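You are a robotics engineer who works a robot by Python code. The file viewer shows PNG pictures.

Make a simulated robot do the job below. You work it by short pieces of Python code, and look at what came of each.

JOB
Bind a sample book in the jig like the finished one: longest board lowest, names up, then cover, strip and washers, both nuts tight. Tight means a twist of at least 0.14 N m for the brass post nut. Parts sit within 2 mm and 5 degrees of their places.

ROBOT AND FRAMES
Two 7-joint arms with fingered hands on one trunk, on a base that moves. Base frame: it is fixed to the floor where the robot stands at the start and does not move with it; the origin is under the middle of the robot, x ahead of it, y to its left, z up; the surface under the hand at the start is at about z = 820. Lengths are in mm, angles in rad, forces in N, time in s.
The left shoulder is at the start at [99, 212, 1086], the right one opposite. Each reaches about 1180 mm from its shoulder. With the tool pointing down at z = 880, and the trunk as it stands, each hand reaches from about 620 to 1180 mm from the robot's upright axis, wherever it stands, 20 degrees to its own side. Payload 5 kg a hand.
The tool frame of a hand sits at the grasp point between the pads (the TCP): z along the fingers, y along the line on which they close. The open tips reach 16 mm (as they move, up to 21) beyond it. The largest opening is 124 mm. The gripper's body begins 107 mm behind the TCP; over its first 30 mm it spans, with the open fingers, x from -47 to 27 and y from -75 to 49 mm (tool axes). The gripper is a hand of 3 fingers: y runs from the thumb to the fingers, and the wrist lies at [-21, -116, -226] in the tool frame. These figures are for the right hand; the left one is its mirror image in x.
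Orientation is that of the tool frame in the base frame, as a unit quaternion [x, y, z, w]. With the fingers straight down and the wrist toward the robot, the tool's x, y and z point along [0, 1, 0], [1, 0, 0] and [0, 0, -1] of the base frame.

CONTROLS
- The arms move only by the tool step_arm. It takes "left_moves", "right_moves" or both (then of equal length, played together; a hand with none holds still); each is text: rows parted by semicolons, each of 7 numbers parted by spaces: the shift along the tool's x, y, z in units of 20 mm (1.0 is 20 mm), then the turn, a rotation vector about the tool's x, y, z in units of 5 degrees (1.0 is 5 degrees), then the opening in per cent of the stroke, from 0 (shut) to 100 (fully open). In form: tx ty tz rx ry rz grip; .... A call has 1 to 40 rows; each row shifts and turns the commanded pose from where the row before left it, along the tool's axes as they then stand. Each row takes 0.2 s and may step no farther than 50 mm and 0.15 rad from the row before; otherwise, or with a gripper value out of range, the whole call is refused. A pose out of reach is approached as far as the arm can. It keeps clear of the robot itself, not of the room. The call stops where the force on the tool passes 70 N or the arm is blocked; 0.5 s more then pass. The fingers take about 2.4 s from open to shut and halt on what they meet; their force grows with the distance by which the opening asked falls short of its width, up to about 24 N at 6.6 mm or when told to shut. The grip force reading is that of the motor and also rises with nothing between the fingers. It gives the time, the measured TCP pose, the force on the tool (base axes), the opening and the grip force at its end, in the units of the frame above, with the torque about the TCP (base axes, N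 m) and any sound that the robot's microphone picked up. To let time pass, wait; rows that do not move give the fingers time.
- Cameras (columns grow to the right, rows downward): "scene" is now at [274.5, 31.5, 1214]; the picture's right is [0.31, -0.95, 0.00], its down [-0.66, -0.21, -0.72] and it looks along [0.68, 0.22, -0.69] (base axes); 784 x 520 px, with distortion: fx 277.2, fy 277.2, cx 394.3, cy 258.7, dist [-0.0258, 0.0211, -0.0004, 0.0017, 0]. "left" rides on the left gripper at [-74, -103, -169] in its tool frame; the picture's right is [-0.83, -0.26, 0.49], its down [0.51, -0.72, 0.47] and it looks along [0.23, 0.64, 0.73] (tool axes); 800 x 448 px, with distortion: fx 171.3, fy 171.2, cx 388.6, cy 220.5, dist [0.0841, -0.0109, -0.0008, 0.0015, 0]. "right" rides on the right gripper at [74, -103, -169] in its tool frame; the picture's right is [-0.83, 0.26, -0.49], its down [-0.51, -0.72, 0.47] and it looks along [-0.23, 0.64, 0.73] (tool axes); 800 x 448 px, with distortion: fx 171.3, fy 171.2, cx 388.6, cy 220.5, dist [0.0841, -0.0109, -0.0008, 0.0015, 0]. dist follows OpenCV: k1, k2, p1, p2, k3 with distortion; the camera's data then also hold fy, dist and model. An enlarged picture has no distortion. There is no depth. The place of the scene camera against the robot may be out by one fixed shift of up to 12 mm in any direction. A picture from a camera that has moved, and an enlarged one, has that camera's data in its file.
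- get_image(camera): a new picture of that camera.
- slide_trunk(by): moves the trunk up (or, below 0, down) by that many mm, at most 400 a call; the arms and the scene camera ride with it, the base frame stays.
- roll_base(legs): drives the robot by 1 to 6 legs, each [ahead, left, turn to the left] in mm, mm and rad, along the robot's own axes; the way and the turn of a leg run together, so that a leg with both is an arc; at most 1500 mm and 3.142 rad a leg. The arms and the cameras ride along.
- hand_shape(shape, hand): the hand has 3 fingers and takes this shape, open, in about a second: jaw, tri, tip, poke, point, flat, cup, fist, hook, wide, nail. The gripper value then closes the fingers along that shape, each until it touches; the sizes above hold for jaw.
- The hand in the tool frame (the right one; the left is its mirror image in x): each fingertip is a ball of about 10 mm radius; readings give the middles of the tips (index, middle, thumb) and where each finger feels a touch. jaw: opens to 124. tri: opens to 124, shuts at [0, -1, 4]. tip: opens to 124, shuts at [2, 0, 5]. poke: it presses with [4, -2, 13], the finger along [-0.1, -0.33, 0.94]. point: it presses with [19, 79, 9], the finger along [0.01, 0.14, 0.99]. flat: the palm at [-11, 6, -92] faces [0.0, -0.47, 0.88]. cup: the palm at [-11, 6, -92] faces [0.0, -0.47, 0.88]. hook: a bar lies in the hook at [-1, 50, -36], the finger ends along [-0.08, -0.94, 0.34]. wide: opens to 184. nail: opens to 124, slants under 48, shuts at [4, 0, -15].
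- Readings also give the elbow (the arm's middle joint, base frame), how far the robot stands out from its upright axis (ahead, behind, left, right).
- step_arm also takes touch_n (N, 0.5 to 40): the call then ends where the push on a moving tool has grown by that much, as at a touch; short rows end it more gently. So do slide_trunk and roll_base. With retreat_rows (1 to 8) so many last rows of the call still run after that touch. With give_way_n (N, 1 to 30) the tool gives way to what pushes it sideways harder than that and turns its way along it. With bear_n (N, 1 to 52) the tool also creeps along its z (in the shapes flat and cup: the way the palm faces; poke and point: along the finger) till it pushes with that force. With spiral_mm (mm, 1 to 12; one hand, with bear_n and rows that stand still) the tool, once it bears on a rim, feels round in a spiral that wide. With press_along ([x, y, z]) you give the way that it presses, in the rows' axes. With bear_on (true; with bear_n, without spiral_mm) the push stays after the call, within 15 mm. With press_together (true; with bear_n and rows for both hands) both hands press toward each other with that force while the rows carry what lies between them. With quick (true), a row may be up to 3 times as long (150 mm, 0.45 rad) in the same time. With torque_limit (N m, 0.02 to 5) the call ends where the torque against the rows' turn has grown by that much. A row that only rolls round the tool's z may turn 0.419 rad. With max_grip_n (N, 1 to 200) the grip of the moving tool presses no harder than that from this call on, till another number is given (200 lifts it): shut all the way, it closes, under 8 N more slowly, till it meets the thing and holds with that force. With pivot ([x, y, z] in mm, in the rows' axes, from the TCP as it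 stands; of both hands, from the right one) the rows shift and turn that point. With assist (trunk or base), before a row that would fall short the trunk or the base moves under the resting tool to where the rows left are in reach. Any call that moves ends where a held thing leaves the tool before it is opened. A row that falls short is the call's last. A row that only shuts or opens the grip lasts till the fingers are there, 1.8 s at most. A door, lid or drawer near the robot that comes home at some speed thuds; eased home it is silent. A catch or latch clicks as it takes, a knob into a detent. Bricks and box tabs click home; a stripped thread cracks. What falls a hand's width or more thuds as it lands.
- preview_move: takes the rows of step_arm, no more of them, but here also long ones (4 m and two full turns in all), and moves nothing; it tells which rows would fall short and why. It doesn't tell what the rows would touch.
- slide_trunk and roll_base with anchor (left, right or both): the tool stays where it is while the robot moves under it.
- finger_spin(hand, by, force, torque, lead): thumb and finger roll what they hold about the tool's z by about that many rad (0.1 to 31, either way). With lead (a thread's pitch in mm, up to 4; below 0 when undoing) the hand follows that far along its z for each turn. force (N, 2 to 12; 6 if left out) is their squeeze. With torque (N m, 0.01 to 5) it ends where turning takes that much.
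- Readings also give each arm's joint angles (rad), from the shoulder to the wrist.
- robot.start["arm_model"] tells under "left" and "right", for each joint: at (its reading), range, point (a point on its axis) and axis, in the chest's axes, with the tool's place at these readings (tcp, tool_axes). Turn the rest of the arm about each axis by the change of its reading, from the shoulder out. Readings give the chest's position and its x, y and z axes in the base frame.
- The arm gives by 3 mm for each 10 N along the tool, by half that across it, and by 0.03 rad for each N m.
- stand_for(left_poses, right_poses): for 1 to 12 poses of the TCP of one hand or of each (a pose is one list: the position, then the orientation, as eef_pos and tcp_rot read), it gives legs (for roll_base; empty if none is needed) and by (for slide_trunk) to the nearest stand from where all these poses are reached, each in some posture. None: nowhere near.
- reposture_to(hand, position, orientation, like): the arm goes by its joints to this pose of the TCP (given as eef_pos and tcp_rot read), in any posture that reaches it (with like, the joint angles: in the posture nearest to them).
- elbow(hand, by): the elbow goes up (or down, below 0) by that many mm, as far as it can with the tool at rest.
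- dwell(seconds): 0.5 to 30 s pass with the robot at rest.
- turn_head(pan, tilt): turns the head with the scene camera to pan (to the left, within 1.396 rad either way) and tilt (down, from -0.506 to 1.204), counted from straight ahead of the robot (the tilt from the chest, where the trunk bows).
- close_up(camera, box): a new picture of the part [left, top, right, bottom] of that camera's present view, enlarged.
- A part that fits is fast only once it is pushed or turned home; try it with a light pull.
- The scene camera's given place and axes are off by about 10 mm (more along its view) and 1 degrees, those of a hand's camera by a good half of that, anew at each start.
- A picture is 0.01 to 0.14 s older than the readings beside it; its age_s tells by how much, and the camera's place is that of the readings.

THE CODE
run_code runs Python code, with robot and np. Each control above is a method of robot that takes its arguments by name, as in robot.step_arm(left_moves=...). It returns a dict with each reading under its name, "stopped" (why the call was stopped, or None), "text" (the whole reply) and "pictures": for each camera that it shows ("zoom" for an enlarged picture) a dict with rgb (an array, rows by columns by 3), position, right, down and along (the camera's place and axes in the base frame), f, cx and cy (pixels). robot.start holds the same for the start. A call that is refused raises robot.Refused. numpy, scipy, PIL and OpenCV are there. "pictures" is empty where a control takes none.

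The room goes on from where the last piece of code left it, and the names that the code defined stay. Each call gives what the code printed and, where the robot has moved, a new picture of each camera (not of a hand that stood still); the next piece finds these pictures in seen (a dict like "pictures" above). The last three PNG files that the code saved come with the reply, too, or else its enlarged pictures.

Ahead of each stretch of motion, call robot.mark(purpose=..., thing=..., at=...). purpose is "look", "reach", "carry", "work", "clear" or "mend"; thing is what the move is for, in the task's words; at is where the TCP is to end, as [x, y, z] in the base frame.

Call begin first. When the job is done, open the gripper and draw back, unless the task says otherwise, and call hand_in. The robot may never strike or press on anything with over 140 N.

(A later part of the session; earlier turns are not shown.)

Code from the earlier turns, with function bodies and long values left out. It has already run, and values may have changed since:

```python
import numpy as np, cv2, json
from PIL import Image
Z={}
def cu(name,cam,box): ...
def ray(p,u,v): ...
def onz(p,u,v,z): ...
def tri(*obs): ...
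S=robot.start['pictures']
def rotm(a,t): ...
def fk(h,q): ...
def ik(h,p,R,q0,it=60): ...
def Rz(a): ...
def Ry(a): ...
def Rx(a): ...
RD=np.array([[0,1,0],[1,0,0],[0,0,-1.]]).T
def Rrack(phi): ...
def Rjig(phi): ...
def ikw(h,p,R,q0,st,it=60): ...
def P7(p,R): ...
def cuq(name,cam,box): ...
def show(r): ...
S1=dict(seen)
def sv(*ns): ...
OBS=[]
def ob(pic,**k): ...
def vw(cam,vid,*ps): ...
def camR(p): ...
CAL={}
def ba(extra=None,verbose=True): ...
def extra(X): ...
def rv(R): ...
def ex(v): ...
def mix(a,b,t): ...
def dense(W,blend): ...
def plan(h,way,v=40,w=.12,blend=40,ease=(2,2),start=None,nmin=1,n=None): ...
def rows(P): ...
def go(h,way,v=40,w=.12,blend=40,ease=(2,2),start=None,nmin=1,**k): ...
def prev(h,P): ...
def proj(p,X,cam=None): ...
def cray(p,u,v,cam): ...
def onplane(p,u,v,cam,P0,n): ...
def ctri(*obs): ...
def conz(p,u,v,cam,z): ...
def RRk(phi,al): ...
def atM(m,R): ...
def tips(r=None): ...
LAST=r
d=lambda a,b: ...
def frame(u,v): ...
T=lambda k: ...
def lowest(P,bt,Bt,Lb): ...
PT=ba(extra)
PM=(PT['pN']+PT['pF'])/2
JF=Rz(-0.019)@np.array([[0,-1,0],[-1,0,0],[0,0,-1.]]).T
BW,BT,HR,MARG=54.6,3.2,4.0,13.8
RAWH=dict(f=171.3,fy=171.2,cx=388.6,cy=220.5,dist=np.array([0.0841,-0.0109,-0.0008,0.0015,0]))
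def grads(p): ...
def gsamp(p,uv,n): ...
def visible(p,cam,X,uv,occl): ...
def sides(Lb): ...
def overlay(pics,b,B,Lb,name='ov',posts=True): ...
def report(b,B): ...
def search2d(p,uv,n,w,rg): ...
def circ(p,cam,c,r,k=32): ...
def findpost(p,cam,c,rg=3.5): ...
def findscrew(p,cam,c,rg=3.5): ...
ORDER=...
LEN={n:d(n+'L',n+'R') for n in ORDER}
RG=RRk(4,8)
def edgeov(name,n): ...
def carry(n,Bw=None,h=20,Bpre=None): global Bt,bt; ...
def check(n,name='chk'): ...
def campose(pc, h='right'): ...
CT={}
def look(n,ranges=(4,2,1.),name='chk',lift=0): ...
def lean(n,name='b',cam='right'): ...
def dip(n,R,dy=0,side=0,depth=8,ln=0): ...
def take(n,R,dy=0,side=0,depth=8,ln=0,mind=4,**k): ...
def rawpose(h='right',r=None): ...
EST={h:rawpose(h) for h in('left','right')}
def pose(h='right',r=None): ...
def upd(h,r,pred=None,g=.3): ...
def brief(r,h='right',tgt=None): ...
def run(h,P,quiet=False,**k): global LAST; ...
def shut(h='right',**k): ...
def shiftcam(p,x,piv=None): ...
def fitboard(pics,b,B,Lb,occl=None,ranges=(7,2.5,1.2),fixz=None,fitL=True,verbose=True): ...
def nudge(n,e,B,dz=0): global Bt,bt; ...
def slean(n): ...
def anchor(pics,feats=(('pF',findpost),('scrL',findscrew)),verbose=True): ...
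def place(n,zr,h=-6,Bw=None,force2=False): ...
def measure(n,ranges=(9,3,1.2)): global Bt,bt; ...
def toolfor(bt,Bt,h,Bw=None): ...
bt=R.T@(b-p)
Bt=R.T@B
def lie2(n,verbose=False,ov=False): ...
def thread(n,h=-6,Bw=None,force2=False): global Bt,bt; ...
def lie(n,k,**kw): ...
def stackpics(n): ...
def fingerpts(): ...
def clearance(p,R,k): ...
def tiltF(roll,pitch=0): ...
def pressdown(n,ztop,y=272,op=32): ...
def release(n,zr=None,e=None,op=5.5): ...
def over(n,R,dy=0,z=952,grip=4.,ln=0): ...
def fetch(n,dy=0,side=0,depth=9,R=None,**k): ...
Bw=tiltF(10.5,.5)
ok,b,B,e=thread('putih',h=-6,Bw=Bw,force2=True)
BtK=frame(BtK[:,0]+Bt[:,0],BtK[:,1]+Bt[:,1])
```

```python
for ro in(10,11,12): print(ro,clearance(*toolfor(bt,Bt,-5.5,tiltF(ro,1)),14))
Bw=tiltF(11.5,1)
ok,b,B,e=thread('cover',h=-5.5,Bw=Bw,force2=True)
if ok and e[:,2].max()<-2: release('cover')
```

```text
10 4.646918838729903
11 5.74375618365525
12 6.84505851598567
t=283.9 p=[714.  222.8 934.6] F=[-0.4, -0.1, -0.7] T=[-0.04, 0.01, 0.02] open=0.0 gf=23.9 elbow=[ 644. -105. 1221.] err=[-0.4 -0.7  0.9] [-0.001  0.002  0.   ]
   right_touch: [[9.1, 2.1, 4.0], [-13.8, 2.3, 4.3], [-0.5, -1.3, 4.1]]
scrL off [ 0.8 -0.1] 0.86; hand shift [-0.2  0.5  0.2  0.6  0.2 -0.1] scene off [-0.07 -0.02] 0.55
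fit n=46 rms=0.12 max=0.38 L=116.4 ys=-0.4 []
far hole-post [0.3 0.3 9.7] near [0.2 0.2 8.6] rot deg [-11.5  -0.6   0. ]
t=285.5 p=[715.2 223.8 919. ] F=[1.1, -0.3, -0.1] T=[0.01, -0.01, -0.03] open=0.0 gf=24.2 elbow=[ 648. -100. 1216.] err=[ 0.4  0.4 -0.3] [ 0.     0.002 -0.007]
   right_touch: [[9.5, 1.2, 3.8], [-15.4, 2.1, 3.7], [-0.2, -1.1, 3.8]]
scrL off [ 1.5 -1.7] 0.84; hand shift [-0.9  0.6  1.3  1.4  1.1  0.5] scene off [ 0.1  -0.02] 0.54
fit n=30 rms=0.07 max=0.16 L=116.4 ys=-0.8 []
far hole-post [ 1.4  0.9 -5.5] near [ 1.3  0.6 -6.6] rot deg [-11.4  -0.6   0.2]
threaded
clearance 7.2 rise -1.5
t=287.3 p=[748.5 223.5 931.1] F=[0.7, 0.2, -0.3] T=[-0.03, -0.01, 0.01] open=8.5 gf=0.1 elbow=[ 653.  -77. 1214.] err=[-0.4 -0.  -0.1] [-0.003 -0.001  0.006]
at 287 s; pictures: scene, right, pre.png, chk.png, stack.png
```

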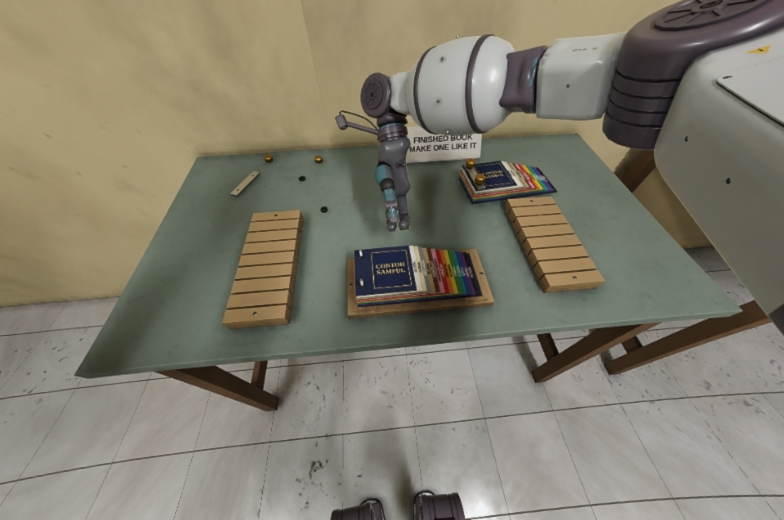

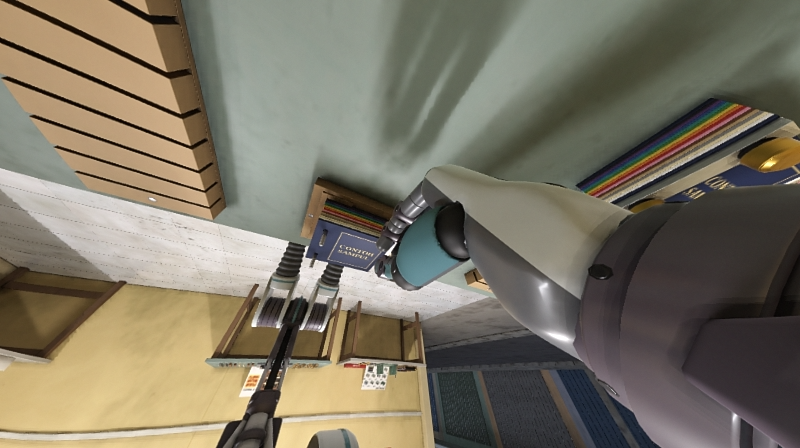

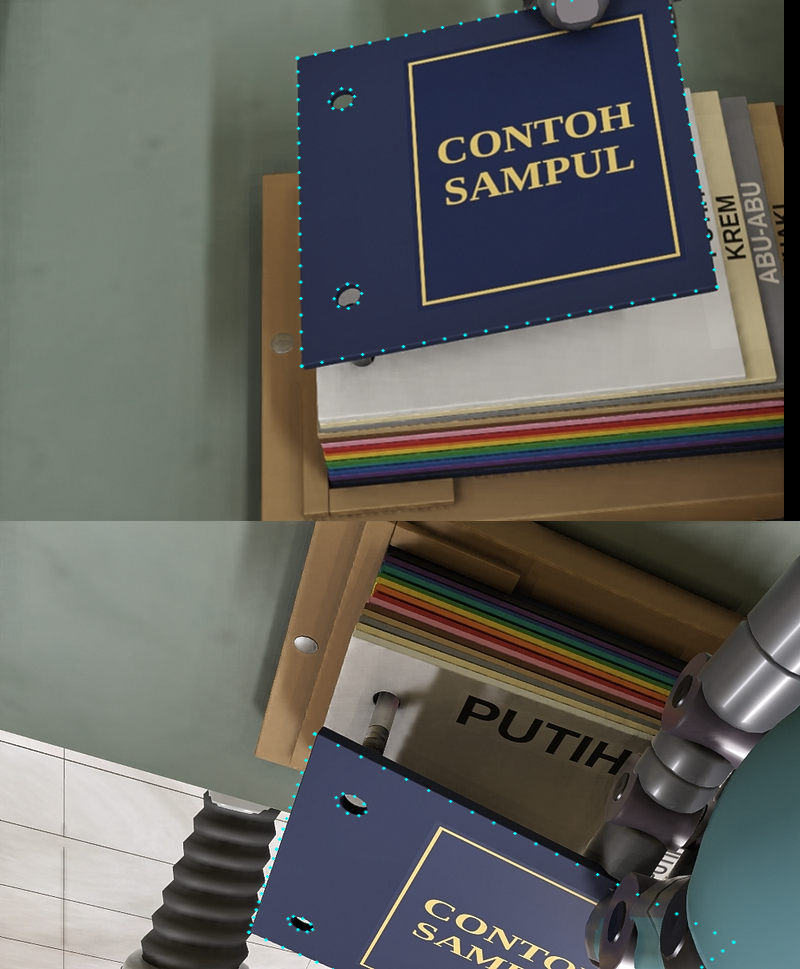

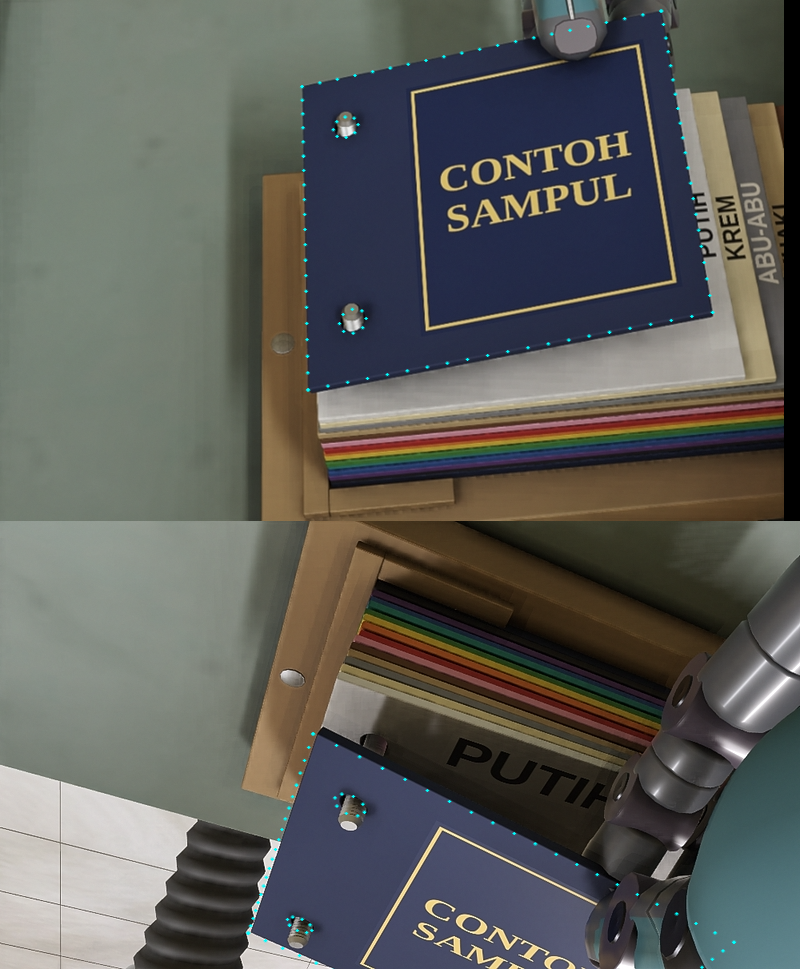

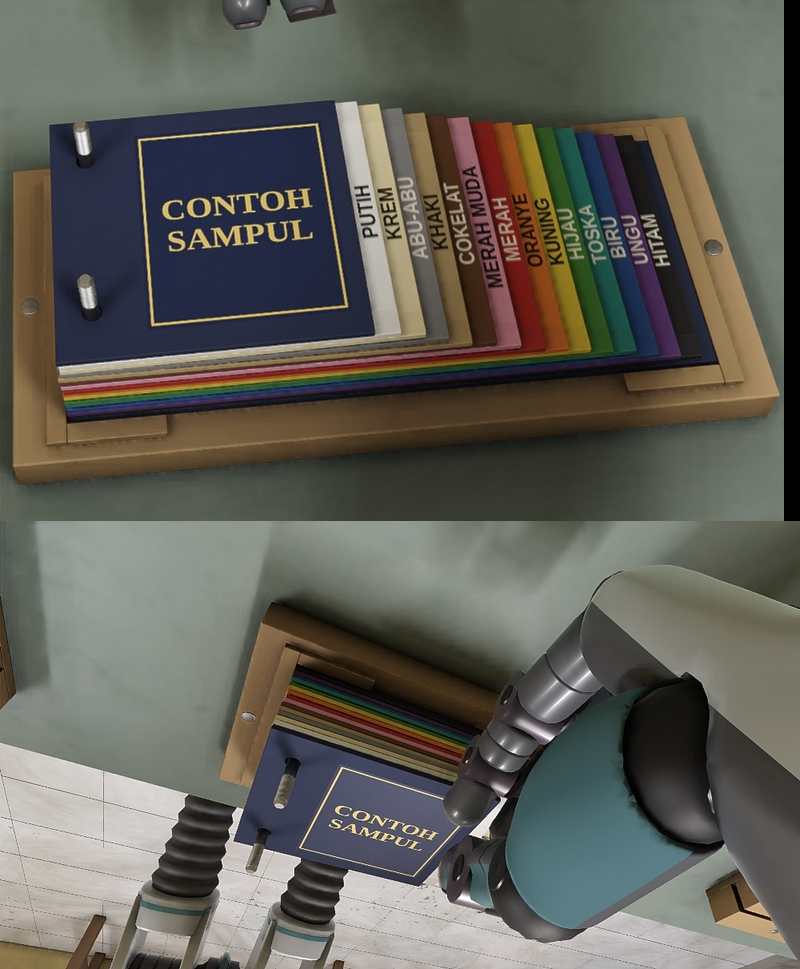

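```python
lie2('cover',verbose=True)
cuq('tabs','scene',[400,238,490,305]);cuq('nearside','scene',[350,275,490,318]);cuq('farside','right',[305,190,400,250])
def edgepos(p,cam,k,side,u0,u1,w=0,rg=3.5):
    z=(846+3*k if k>=0 else 843)+(1 if k==14 else 0)-w
    U=np.linspace(u0,u1,14);S_=np.arange(-rg,rg+.01,.05);sc=[]
    for s in S_:
        X=np.r_[PM[:2],z]+np.c_[U,np.full(14,side*BW+s),0*U]@JF.T;uv=proj(p,X,cam);d_=uv[-1]-uv[0];d_/=np.linalg.norm(d_)
        sc.append(gsamp(p,uv,np.array([-d_[1],d_[0]])).mean())
    return -S_[np.argmax(sc)]   # + = away from the robot
LL=[LEN[n] for n in ORDER]
for k in range(-1,15):
    Lk=LL[k] if k>=0 else 255.;Ln=LL[k+1] if k<14 else 60
    print(ORDER[k] if k>=0 else 'base',round(edgepos(Z['tabs'],'scene',k,-1,Ln-MARG+3.5,Lk-MARG-1),2))
sv('tabs','nearside','farside')
```

```text
fit n=14 rms=0.07 max=0.19 L=116.5 ys=-0.2 []
cover z 887.0 holes off [1.3 0.5] rot [-0.18 -0.24  0.4 ] centre off [1.6 0.5]
base 1.15
hitam 2.55
ungu 1.8
biru 1.8
toska 2.35
hijau 1.4
kuning 1.7
oranye 1.2
merah 0.55
pink 1.3
cokelat 1.6
khaki 0.7
abu 1.9
krem 2.6
putih 2.4
cover 0.75
at 287 s; pictures: tabs.png, nearside.png, farside.png
```

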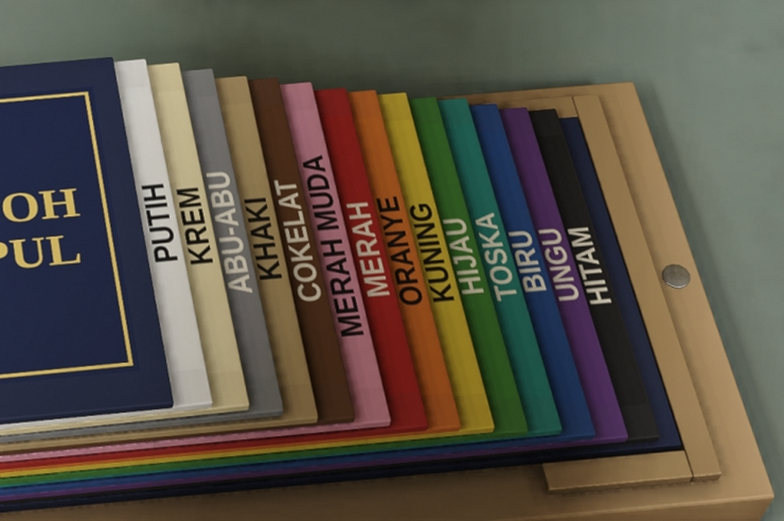

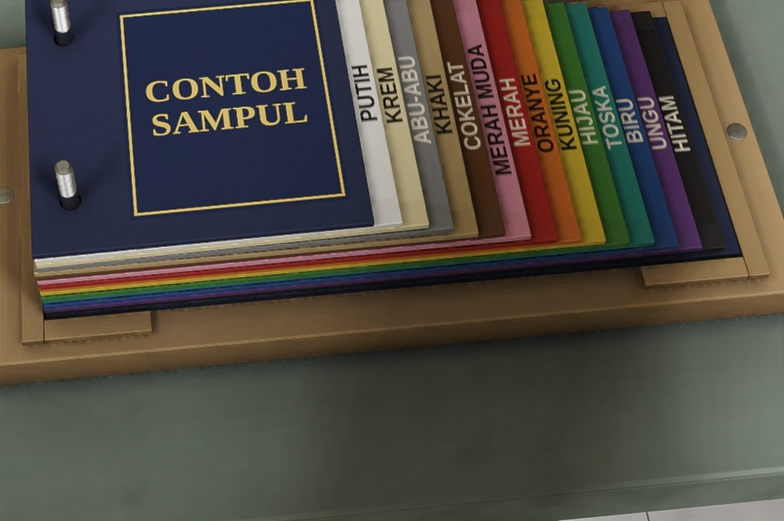

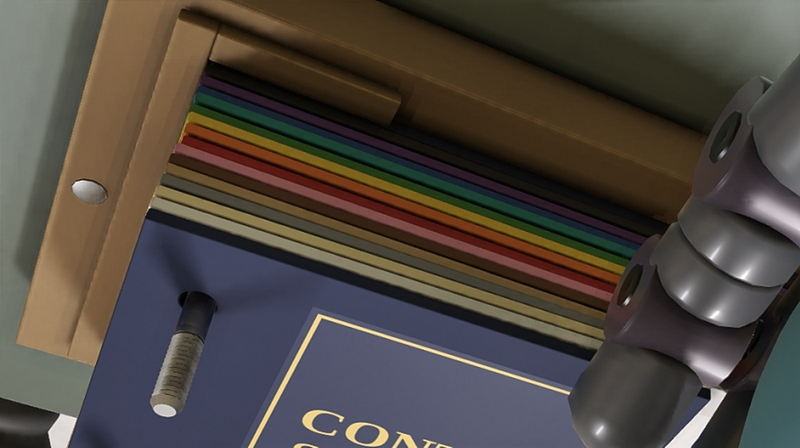

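```python
cuq('s7_small','scene',[220,145,340,222]);cuq('s7_book','scene',[450,150,520,200]);sv('r6_small','s7_small','s7_book')
```

```text
at 287 s; pictures: r6_small.png, s7_small.png, s7_book.png
```

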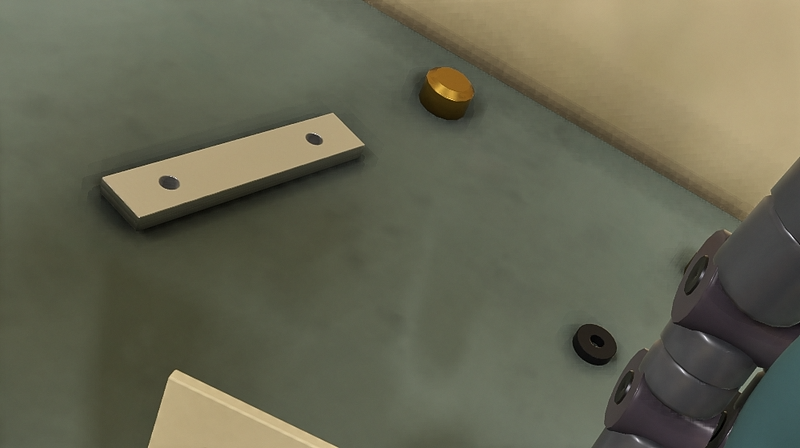

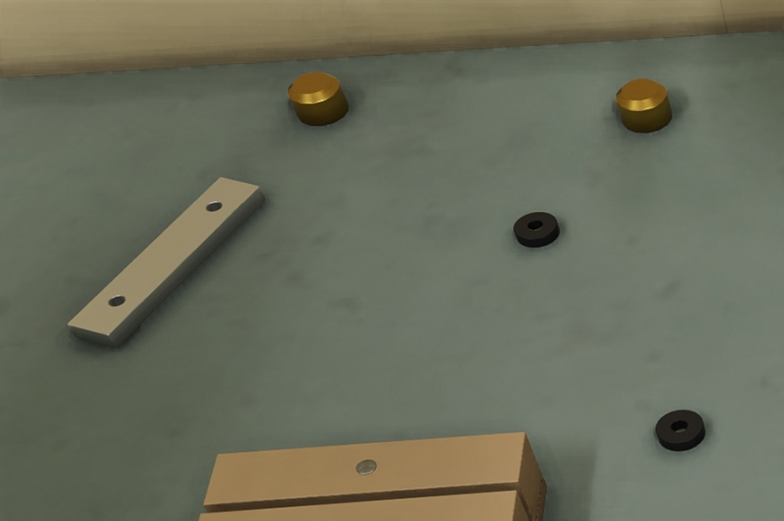

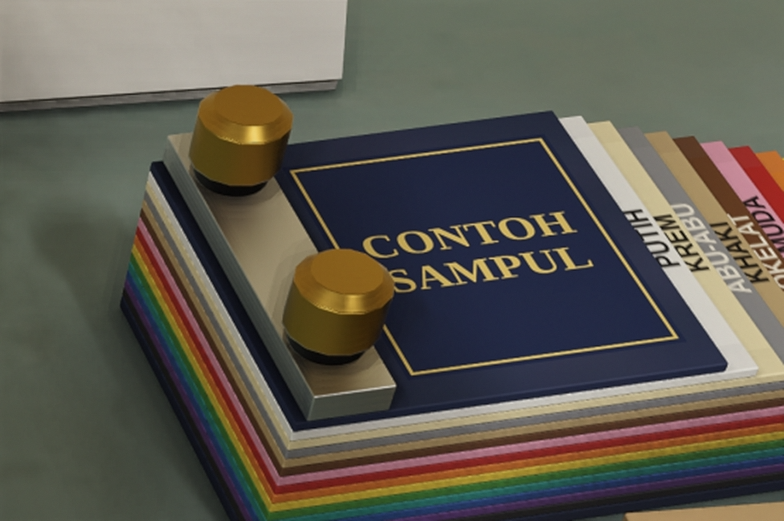

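```python
PT0={k:v.copy() for k,v in PT.items()};CAL0={k:(dict(v) if isinstance(v,dict) else v) for k,v in CAL.items()}
vw('scene','s7','s7_small');vw('right','r6','r6_small')
ob('r6_small',sN=(169.5,183),sF=(314,139),nut1=(449,79),w1=(597,341),c1=(102,177),c2=(138,219),c3=(364,145),c4=(333,113),kremL=(175,371))
ob('s7_small',sN=(116.5,301),sF=(214,206),nut1=(314.5,83),nut2=(642,90),w1=(535,225),w2=(679,426),c1=(68,324),c2=(110,335),c3=(260,186),c4=(220,177))
ob('r2_small',c1=(178,143),c2=(192,164),c3=(350,102),c4=(337,85))
OBS[:]=[o for o in OBS if not(o[0]=='r6_small' and o[1]=='kremL')]
P2=ba(extra);CALB={k:(dict(v) if isinstance(v,dict) else v) for k,v in CAL.items()}
for k in['sN','sF','c1','c2','c3','c4','nut1','nut2','w1','w2','pN','pF']: print(k,P2[k].round(1))
dd=lambda a,b:np.linalg.norm(P2[a]-P2[b]).round(1)
print(dd('sN','sF'),dd('c1','c2'),dd('c3','c4'),dd('c1','c4'),dd('c2','c3'))
def cylov(p,cam,items,name):
    im=p['rgb'].copy()
    for c,r_,z in items:
        th=np.linspace(0,2*np.pi,24,endpoint=False)
        for u in proj(p,np.c_[c[0]+r_*np.cos(th),c[1]+r_*np.sin(th),z+0*th],cam): cv2.circle(im,tuple(np.rint(u*8).astype(int).tolist()),6,(0,255,255),-1,cv2.LINE_AA,3)
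    Image.fromarray(im).save(name+'.png')
zt=P2['w1'][2]-5
it=[(P2[k],r_,z) for k in('w1','w2') for r_,z in((9,P2[k][2]),(9,zt))]+[(P2[k],r_,z) for k in('nut1','nut2') for r_,z in((9.5,P2[k][2]),(12,P2[k][2]-2.5),(12,zt))]
cylov(Z['s7_small'],'scene',it,'a');cylov(Z['r6_small'],'right',it,'b')
CAL.update(CAL0)
print([conz(Z['s7_small'],u,v,'scene',zt).round() for u,v in[(10,76),(400,56),(770,31)]])
```

```text
rms 0.6887366153508827
[[-0.2 -0.1  3.5  4.   0.3 12.5]
 [ 2.7  0.9 -2.6  2.6  5.  -0.2]
 [ 1.1  0.5 -8.5 -5.7 -6.4  4.3]] [ 0.2 -2.5  1. ]
[('r2_left', 'jigFL', array([-1.1,  4.1])), ('r6_small', 'nut1', array([2.9, 0.8]))]
sN [1022.1  649.3  827.4]
sF [1085.1  618.7  827.3]
c1 [1009.7  667.7  826.8]
c2 [999.5 648.  826.8]
c3 [1099.1  600.7  826.2]
c4 [1107.7  619.8  826.9]
nut1 [1167.6  584.   834. ]
nut2 [1141.6  423.4  834. ]
w1 [1056.3  470.1  824.6]
w2 [915.7 399.7 824.6]
pN [625.8 302.8 910.5]
pF [695.7 301.5 910.4]
69.9 22.1 21.0 109.1 110.3
[array([1218.,  748.,  820.]), array([1211.,  553.,  820.]), array([1210.,  365.,  820.])]
at 287 s; pictures: a.png, b.png
```

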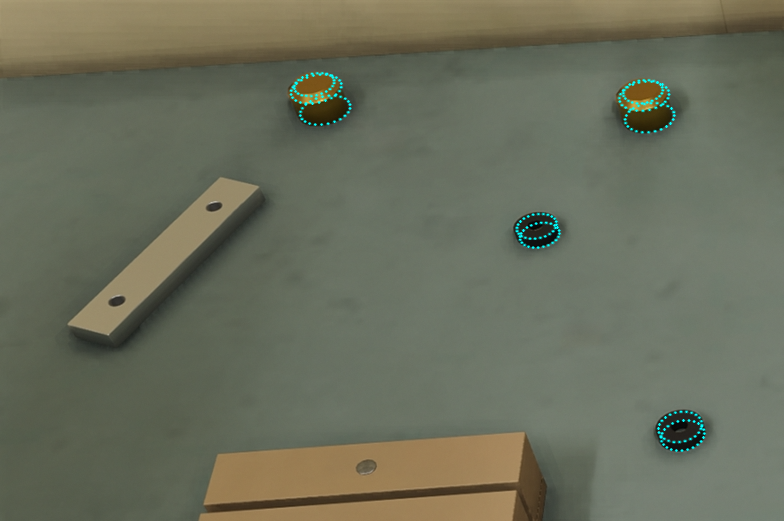

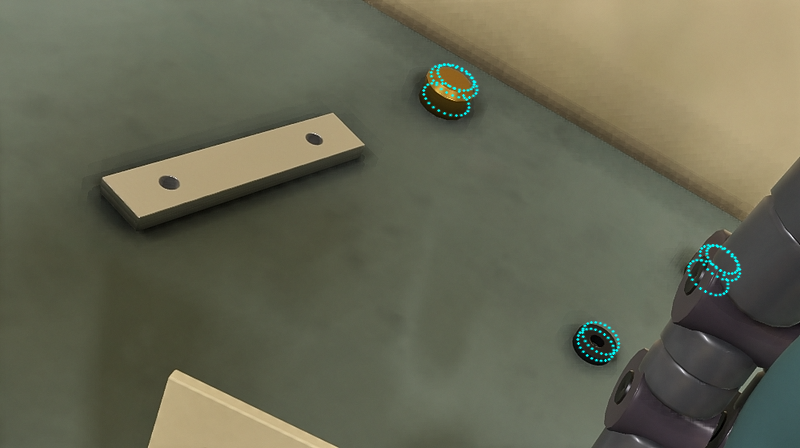

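```python
def vline(obs):
    A=[];bb=[]
    for p,cam,u,v in obs:
        o,d_=cray(p,u,v,cam);n=np.array([-d_[1],d_[0]]);n/=np.linalg.norm(n);A.append(n);bb.append(n@o[:2])
    x=np.linalg.lstsq(np.array(A),np.array(bb),rcond=None)[0];return x.round(1),(np.array(A)@x-bb).round(1)
print('seam',vline([(Z['s7_small'],'scene',722,5),(Z['s7_small'],'scene',727,33),(Z['r2_small'],'right',683,2),(Z['r2_small'],'right',631,112),(Z['z6'],'right',732,5),(Z['z6'],'right',722,215)]))
def und(p,u,v):
    K=np.array([[p['f'],0,p['cx']],[0,p.get('fy',p['f']),p['cy']],[0,0,1.]]);q=cv2.undistortPointsIter(np.array([[[u,v]]],float),K,np.array(p['dist'],float),None,None,(3,100,1e-9))[0,0]
    return q[0]*p['f']+p['cx'],q[1]*p['f']+p['cy']
for X in(1195,1215):
    print(X,[onplane(S1['scene'],*und(S1['scene'],u,v),'scene',np.array([X,0,0.]),np.array([1.,0,0])).round() for u,v in[(300,14),(300,34)]],[onplane(S['right'],*und(S['right'],u,v),'right',np.array([X,0,0.]),np.array([1.,0,0])).round() for u,v in[(445,0),(400,3)]])
cuq('a','left',[380,100,560,230]);sv('a')
print(LAST['left_joint angles'],LAST['chest position'],LAST['stands out'])
```

```text
seam (array([1217.4,  386.5]), array([-0.7, -1.2, -0.1,  1.9,  0.9, -0.7]))
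1195 [array([1195.,  629., 1329.]), array([1195.,  642., 1284.])] [array([1195.,  108., 1317.]), array([1195.,  168., 1280.])]
1215 [array([1215.,  642., 1328.]), array([1215.,  655., 1282.])] [array([1215.,  109., 1317.]), array([1215.,  172., 1278.])]
[0.595, 1.265, 0.649, 1.895, 1.351, -1.737, 0.136] [178.5, 279.5, 1240.4] [900.0, 261.0, 759.0, 449.0]
at 287 s; pictures: a.png
```

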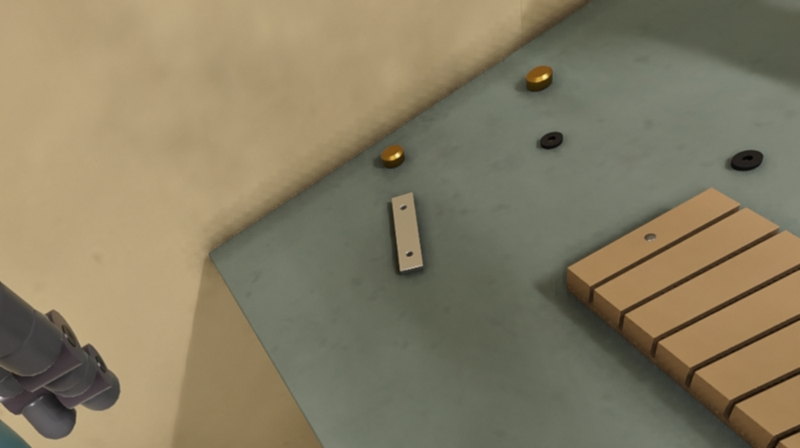

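```python
C0=np.array(LAST['chest position']);CR0=np.array(LAST['chest axes']).T
def RL(az,lean=0): return Ry(-np.radians(lean))@Rz(np.radians(az))@RD
LP={'strip':((1053.6,634,830),RL(-116)),'w1':((1056,470,830),RL(-80)),'w2':((916,400,830),RL(-80)),'nut2':((1141.6,423.4,830),RL(-70)),'nut1':((1167.6,584,830),RL(-78,3)),
    'mid':((661,302,900),RL(-91)),'near':((626,303,950),RL(-80)),'near-':((626,303,905),RL(-115)),'near+':((626,303,905),RL(-50)),'far':((696,301,905),RL(-80))}
qL=LAST['left_joint angles']
for st in[(110,0,0,0),(130,0,0,0),(150,0,0,0),(110,80,0,0),(130,80,0,0),(130,150,0,0)]:
    o=[]
    for k,(p_,R_) in LP.items():
        q,err,mg,Ps=ikw('left',p_,R_,qL,st,50);o.append('%s %s%.2f(j%d)'%(k,'X' if err>3 else '',mg.min(),mg.argmin()+1))
    print(st,o)
print(robot.stand_for(left_poses=[P7(*v) for v in LP.values()])['text'])
```

```text
(110, 0, 0, 0) ['strip 0.32(j6)', 'w1 0.71(j6)', 'w2 0.73(j4)', 'nut2 0.76(j6)', 'nut1 0.61(j6)', 'mid 0.11(j4)', 'near X0.00(j4)', 'near- 0.13(j4)', 'near+ X0.00(j4)', 'far 0.13(j4)']
(130, 0, 0, 0) ['strip 0.35(j6)', 'w1 0.73(j6)', 'w2 0.67(j4)', 'nut2 0.77(j6)', 'nut1 0.63(j6)', 'mid 0.06(j4)', 'near X0.00(j4)', 'near- 0.09(j4)', 'near+ X0.00(j4)', 'far 0.08(j4)']
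(150, 0, 0, 0) ['strip 0.37(j6)', 'w1 0.74(j6)', 'w2 0.62(j4)', 'nut2 0.78(j6)', 'nut1 0.65(j6)', 'mid 0.02(j4)', 'near X0.00(j4)', 'near- 0.04(j4)', 'near+ X0.00(j4)', 'far 0.04(j4)']
(110, 80, 0, 0) ['strip 0.38(j6)', 'w1 0.75(j6)', 'w2 0.74(j4)', 'nut2 0.78(j2)', 'nut1 0.67(j6)', 'mid 0.16(j4)', 'near 0.01(j4)', 'near- 0.20(j4)', 'near+ X0.00(j4)', 'far 0.18(j4)']
(130, 80, 0, 0) ['strip 0.41(j6)', 'w1 0.76(j6)', 'w2 0.68(j4)', 'nut2 0.81(j6)', 'nut1 0.69(j6)', 'mid 0.12(j4)', 'near X0.00(j4)', 'near- 0.15(j4)', 'near+ X0.00(j4)', 'far 0.14(j4)']
(130, 150, 0, 0) ['strip 0.45(j6)', 'w1 0.79(j6)', 'w2 0.71(j4)', 'nut2 0.73(j2)', 'nut1 0.73(j6)', 'mid 0.19(j4)', 'near 0.05(j4)', 'near- 0.23(j4)', 'near+ X0.00(j4)', 'far 0.21(j4)']
legs: [[300.0, 225.0, 0.0]]
by: 100.0
at 287 s; pictures: scene
```

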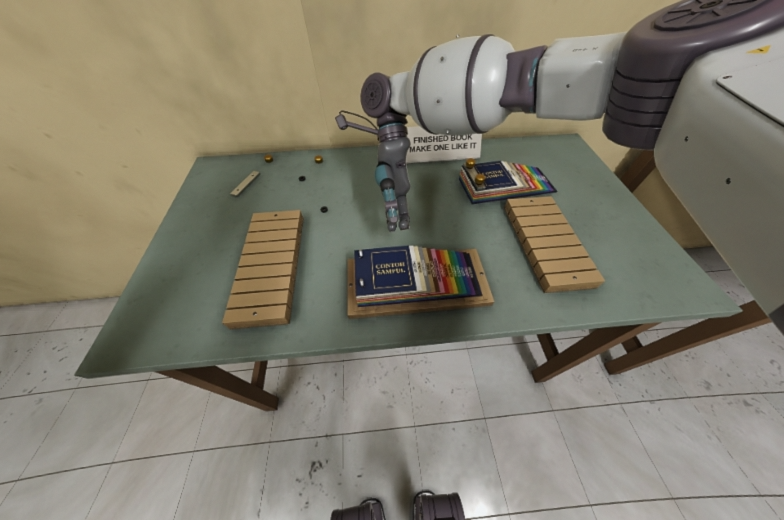

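```python
for st in[(0,0,0,0),(40,0,0,0),(60,0,0,0),(80,0,0,0),(50,80,0,0),(70,80,0,0),(60,150,0,0),(80,150,0,0),(30,0,-.25,0),(0,60,-.25,0)]:
    o=[]
    for k,(p_,R_) in LP.items():
        if st[2]:
            c=np.array([123,281,0.]);st2=(*(c+[st[0],st[1],0]-Rz(st[2])@c)[:2],st[2],0)
        else: st2=st
        q,err,mg,Ps=ikw('left',p_,R_,qL,st2,50);o.append('%s %s%.2f(j%d)'%(k,'X' if err>3 else '',q[3],mg.argmin()+1))
    print(st,o)
```

```text
(0, 0, 0, 0) ['strip X0.44(j6)', 'w1 0.75(j6)', 'w2 1.43(j6)', 'nut2 X0.12(j4)', 'nut1 X0.03(j4)', 'mid 2.15(j4)', 'near 2.31(j4)', 'near- 2.12(j4)', 'near+ 2.42(j4)', 'far 2.12(j4)']
(40, 0, 0, 0) ['strip X0.03(j4)', 'w1 0.99(j6)', 'w2 1.57(j6)', 'nut2 0.57(j4)', 'nut1 X0.03(j4)', 'mid 2.24(j4)', 'near 2.40(j4)', 'near- 2.21(j4)', 'near+ 2.51(j4)', 'far 2.22(j4)']
(60, 0, 0, 0) ['strip 0.42(j6)', 'w1 1.09(j6)', 'w2 1.63(j6)', 'nut2 0.74(j4)', 'nut1 X0.03(j4)', 'mid 2.29(j4)', 'near 2.45(j4)', 'near- 2.26(j4)', 'near+ X2.51(j4)', 'far 2.26(j4)']
(80, 0, 0, 0) ['strip 0.64(j6)', 'w1 1.18(j6)', 'w2 1.69(j6)', 'nut2 0.87(j6)', 'nut1 0.38(j4)', 'mid 2.34(j4)', 'near 2.50(j4)', 'near- 2.31(j4)', 'near+ X2.51(j4)', 'far 2.31(j4)']
(50, 80, 0, 0) ['strip 0.52(j6)', 'w1 1.07(j6)', 'w2 1.60(j6)', 'nut2 0.67(j2)', 'nut1 X0.18(j4)', 'mid 2.22(j4)', 'near 2.37(j4)', 'near- 2.18(j4)', 'near+ 2.46(j4)', 'far 2.19(j4)']
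(70, 80, 0, 0) ['strip 0.71(j6)', 'w1 1.16(j6)', 'w2 1.66(j6)', 'nut2 0.82(j2)', 'nut1 0.46(j4)', 'mid 2.26(j4)', 'near 2.42(j4)', 'near- 2.23(j4)', 'near+ 2.51(j4)', 'far 2.24(j4)']
(60, 150, 0, 0) ['strip 0.71(j6)', 'w1 1.11(j6)', 'w2 1.60(j6)', 'nut2 0.71(j2)', 'nut1 0.43(j4)', 'mid 2.17(j4)', 'near 2.32(j4)', 'near- 2.13(j4)', 'near+ 2.40(j4)', 'far 2.15(j4)']
(80, 150, 0, 0) ['strip 0.85(j6)', 'w1 1.20(j6)', 'w2 1.66(j6)', 'nut2 0.85(j2)', 'nut1 0.65(j4)', 'mid 2.22(j4)', 'near 2.36(j4)', 'near- 2.17(j4)', 'near+ 2.43(j4)', 'far 2.19(j4)']
(30, 0, -0.25, 0) ['strip 0.57(j6)', 'w1 1.16(j6)', 'w2 1.69(j6)', 'nut2 0.86(j6)', 'nut1 0.19(j4)', 'mid 2.35(j4)', 'near 2.51(j4)', 'near- 2.32(j4)', 'near+ X2.51(j4)', 'far 2.32(j4)']
(0, 60, -0.25, 0) ['strip 0.39(j6)', 'w1 1.06(j6)', 'w2 1.60(j6)', 'nut2 0.67(j4)', 'nut1 X0.33(j4)', 'mid 2.25(j4)', 'near 2.41(j4)', 'near- 2.22(j4)', 'near+ 2.51(j4)', 'far 2.22(j4)']
at 287 s; pictures: none, as the robot has not moved
```

```python
RPK=Rz(-np.radians(48))@Ry(np.radians(-8))@Rjig(0);print(RPK.T)
pk=np.array([790,205,945.])
fake=dict(position=pk+RPK@[74,-103,-169],right=(RPK@CT['right'])[:,0],down=(RPK@CT['right'])[:,1],along=(RPK@CT['right'])[:,2],**RAWH)
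print(fake['position'],proj(fake,[PT['pN'],PT['pF'],PT['scrL']]))
for st in[(0,0,0,0),(85,140,0,0)]:
    q,err,mg,Ps=ikw('right',pk,RPK,LAST['right_joint angles'],st,60);print(q,round(err,1),mg.min().round(2),Ps[3].round(),Ps[5].round())
P=plan('right',[(pk,RPK)],v=30,w=.12);prev('right',P)
```

```text
[[ 0.743  0.669  0.   ]
 [ 0.093 -0.103 -0.99 ]
 [-0.663  0.736 -0.139]]
[ 947.383  140.799 1070.518] [[371.019 294.063]
 [359.375 274.632]
 [363.403 255.483]]
[ 1.696  0.72  -1.308  1.466  2.087 -1.583  1.545] 0.0 0.42 [ 555. -224. 1105.] [ 913.   37. 1091.]
[ 1.662  1.037 -1.33   1.673  2.143 -1.597  1.43 ] 0.0 0.41 [ 533. -188. 1134.] [ 913.   37. 1091.]
every row is in reach
right fingertips at the last pose, as now bent (base frame): [[796.0, 212.0, 932.0], [777.0, 197.0, 932.0], [787.0, 208.0, 959.0]]
at 287 s; pictures: scene
```

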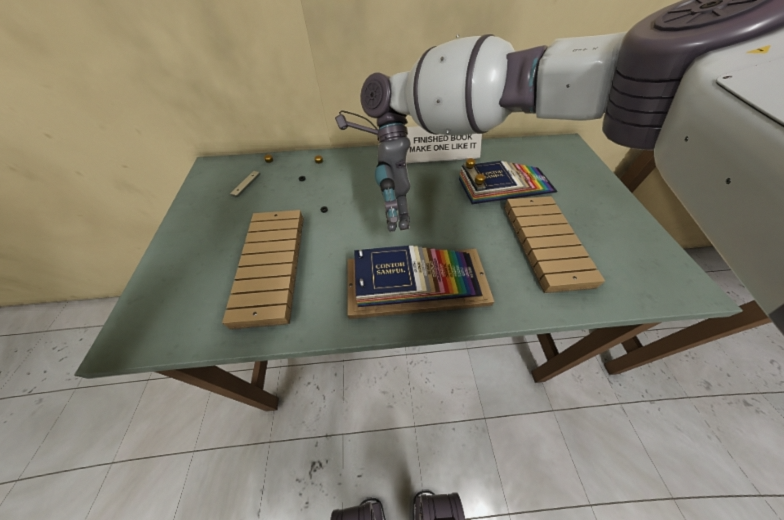

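```python
RPK=Rz(-np.radians(58))@Ry(np.radians(-3))@Rjig(0);pk=np.array([792,228,935.])
fake=dict(position=pk+RPK@[74,-103,-169],right=(RPK@CT['right'])[:,0],down=(RPK@CT['right'])[:,1],along=(RPK@CT['right'])[:,2],**RAWH)
print(fake['position'],proj(fake,[PT['pN'],PT['pF'],PT['scrL']]))
robot.mark(purpose='clear',thing='cover',at=[792,228,935])
r=go('right',[(pk,RPK)],v=30,w=.12)
robot.mark(purpose='reach',thing='strip',at=[1054,634,830])
r=robot.roll_base(legs=[[85,140,0]],anchor='right');LAST=r;show(r)
EST['right']=rawpose('right');EST['left']=rawpose('left')
```

```text
[ 941.333  128.662 1046.704] [[397.906 296.765]
 [382.778 278.802]
 [386.802 257.217]]
t=290.0 p=[793.  227.7 934.7] F=[0.9, 0.5, 0.1] T=[-0.01, -0.01, 0.02] open=8.6 gf=0.0 elbow=[ 564. -239. 1190.] err=[ 1.  -0.3 -0.3] [0.003 0.001 0.   ]
time: 294.2
left_eef_pos: [755.7, 1043.9, 1202.3]
left_tcp_rot: [0.71, 0.704, 0.0, 0.002]
left_force: [0.4, 0.1, -1.1]
left_ft_torque: [-0.01, 0.03, 0.0]
left_opening: 123.7
left_grasp_force: 0.0
left_shape: jaw
left_fingertips: [[-9.6, 70.2, 4.1], [15.6, 70.9, 5.2], [0.1, -71.6, 2.2]]
left_joint angles: [0.593, 1.264, 0.648, 1.897, 1.349, -1.737, 0.134]
left_elbow: [330.4, 1088.3, 1113.3]
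right_eef_pos: [793.4, 226.0, 934.2]
right_tcp_rot: [0.697, 0.2, -0.189, -0.662]
right_force: [-0.2, -0.2, 0.5]
right_ft_torque: [-0.04, 0.02, 0.02]
right_opening: 8.6
right_grasp_force: 0.0
right_shape: jaw
right_fingertips: [[9.3, 12.4, 4.0], [-14.5, 12.6, 5.0], [0.2, -14.1, 2.8]]
right_joint angles: [1.965, 1.072, -1.815, 1.717, 2.393, -1.297, 1.388]
right_elbow: [538.6, -199.8, 1200.8]
trunk travel left (down, up): [-427.0, 136.0]
robot x, y, heading: [211.4, 418.1, -0.008]
stands out: [765.0, 261.0, 759.0, 701.0]
chest position: [267.2, 417.3, 1242.6]
chest axes: [[0.8853, -0.0063, -0.465], [0.007, 1.0, -0.0002], [0.465, -0.003, 0.8853]]
head pan, tilt: [-0.098, 0.949]
at 294 s; pictures: scene, right, left
```

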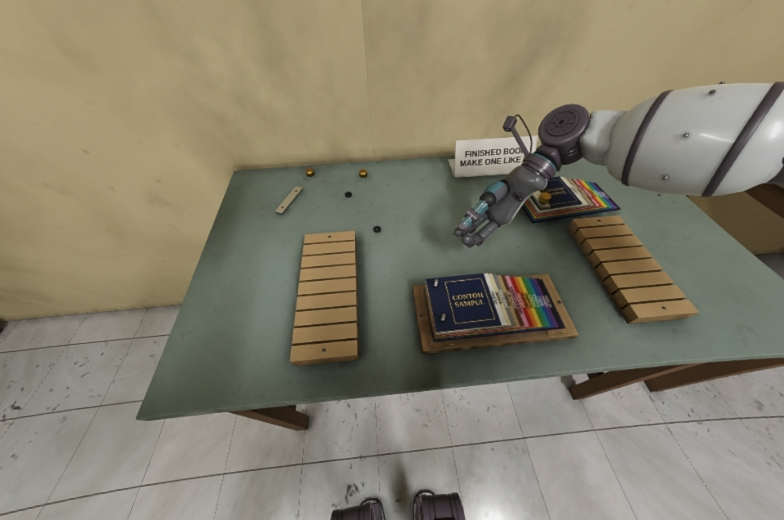

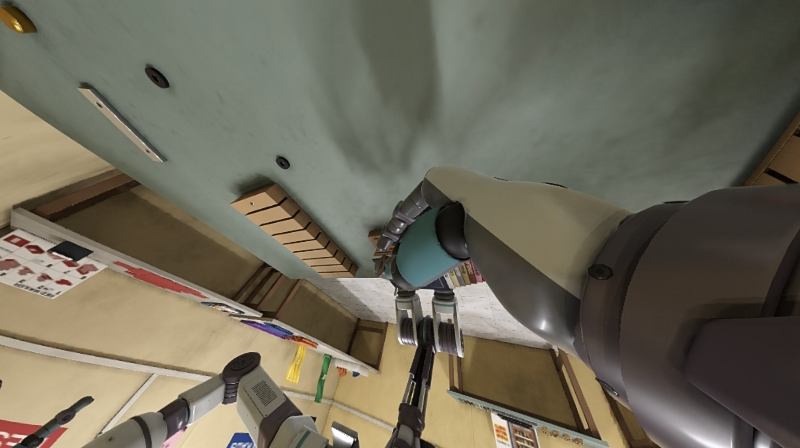

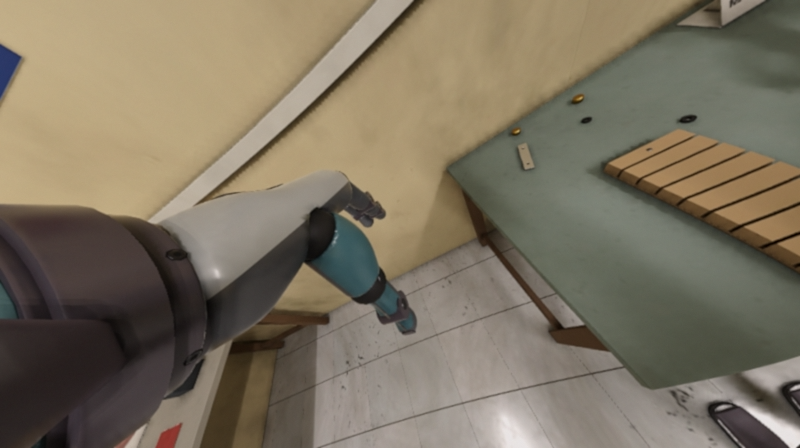

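```python
import inspect
cuq('s_posts','scene',[400,255,520,345]); cuq('s_parts','scene',[260,140,410,250]); 
r=robot.get_image(camera='scene'); Z['s_all']=r['pictures']['scene']
sv('s_posts','s_parts','s_all')
print({k:v for k,v in Z['s_all'].items() if k!='rgb'})
```

```text
{'position': array([ 437.3,  407.6, 1353.5]), 'right': array([-0.105, -0.995,  0.   ]), 'down': array([-0.809,  0.085, -0.582]), 'along': array([ 0.579, -0.061, -0.813]), 'f': 277.2, 'cx': 394.3, 'cy': 258.7, 'fy': 277.2, 'dist': array([-0.026,  0.021, -0.   ,  0.002,  0.   ]), 'model': 'radial', 'age_s': 0.09}
at 294 s; pictures: s_posts.png, s_parts.png, s_all.png
```

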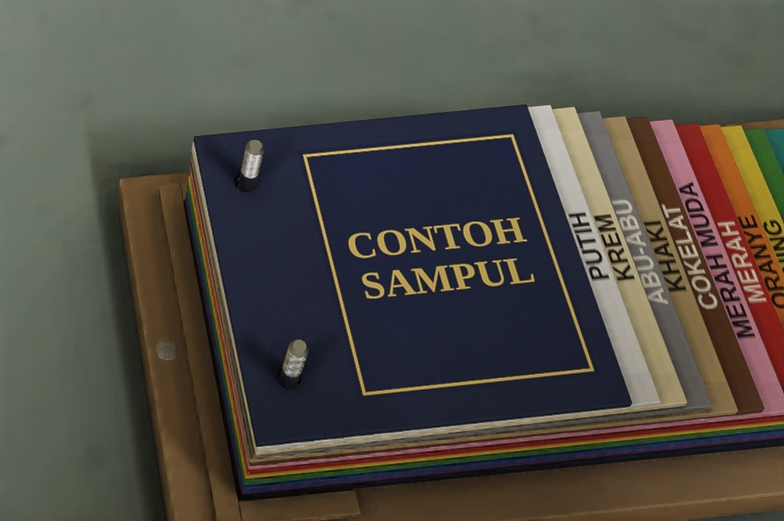

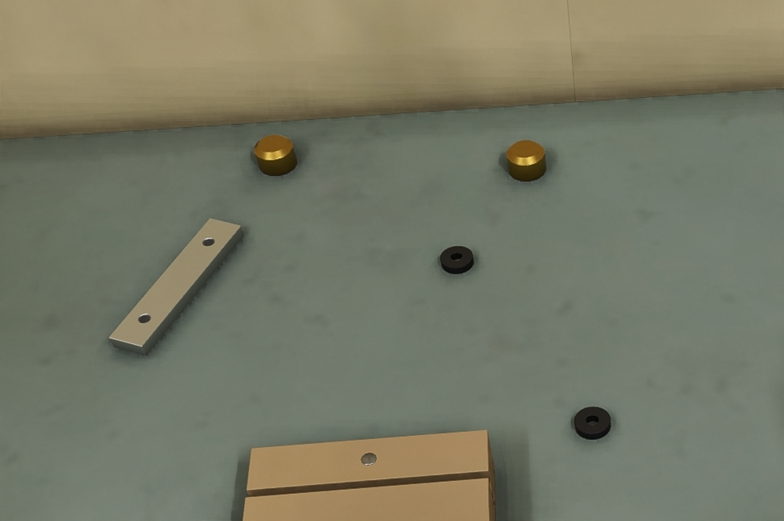

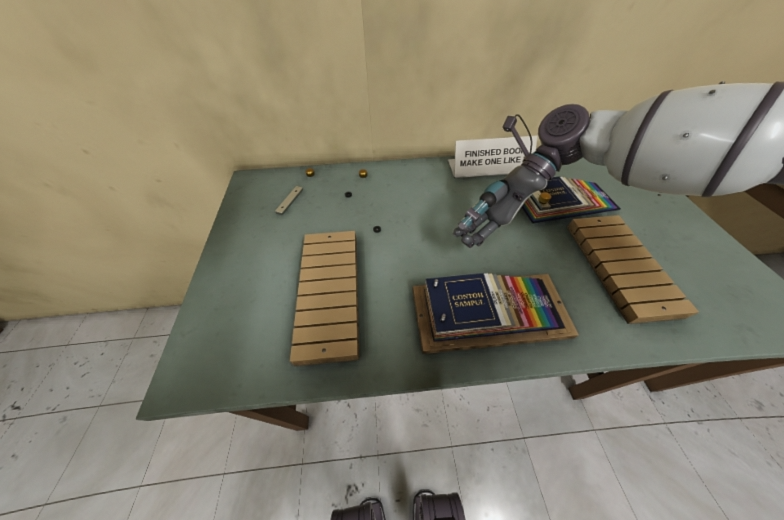

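```python
cuq('s_p','scene',[410,265,480,335]);cuq('s_strip','scene',[265,178,315,222]);cuq('s_n','scene',[298,160,378,205]);cuq('s_w','scene',[335,183,395,243])
p=Z['s_p']
for k in('pN','pF'):
    u,d,g=findpost(p,'scene',PT[k]);print(k,u,d,g,conz(p,*u,'scene',910.9)-PT[k])
u,d,g=findscrew(p,'scene',PT['scrL']);print(u,d,g,conz(p,*u,'scene',839)-PT['scrL'])
cylov(Z['s_strip'],'scene',[(P2['sN'],3.3,827.3),(P2['sF'],3.3,827.3)],'a')
cylov(Z['s_n'],'scene',[(P2[k],r_,z) for k in('nut1','nut2') for r_,z in((12,820),(12,831),(9,834))]+[(P2['w1'],9.3,824.6)],'b')
cylov(Z['s_w'],'scene',[(P2[k],r_,z) for k in('w1','w2') for r_,z in((9.3,820),(9.3,824.6),(3.3,824.6))],'c')
```

```text
pN [384.258 370.264] [-1.238 -1.595] 0.8749525078427185 [ 1.783  0.811 -0.043]
pF [327.857 112.339] [-1.221 -1.348] 0.8853492624802662 [1.645 0.887 0.039]
[213.829 375.996] [-1.294 -0.743] 0.7923916190124802 [ 0.919  1.11  -0.018]
at 294 s; pictures: a.png, b.png, c.png
```

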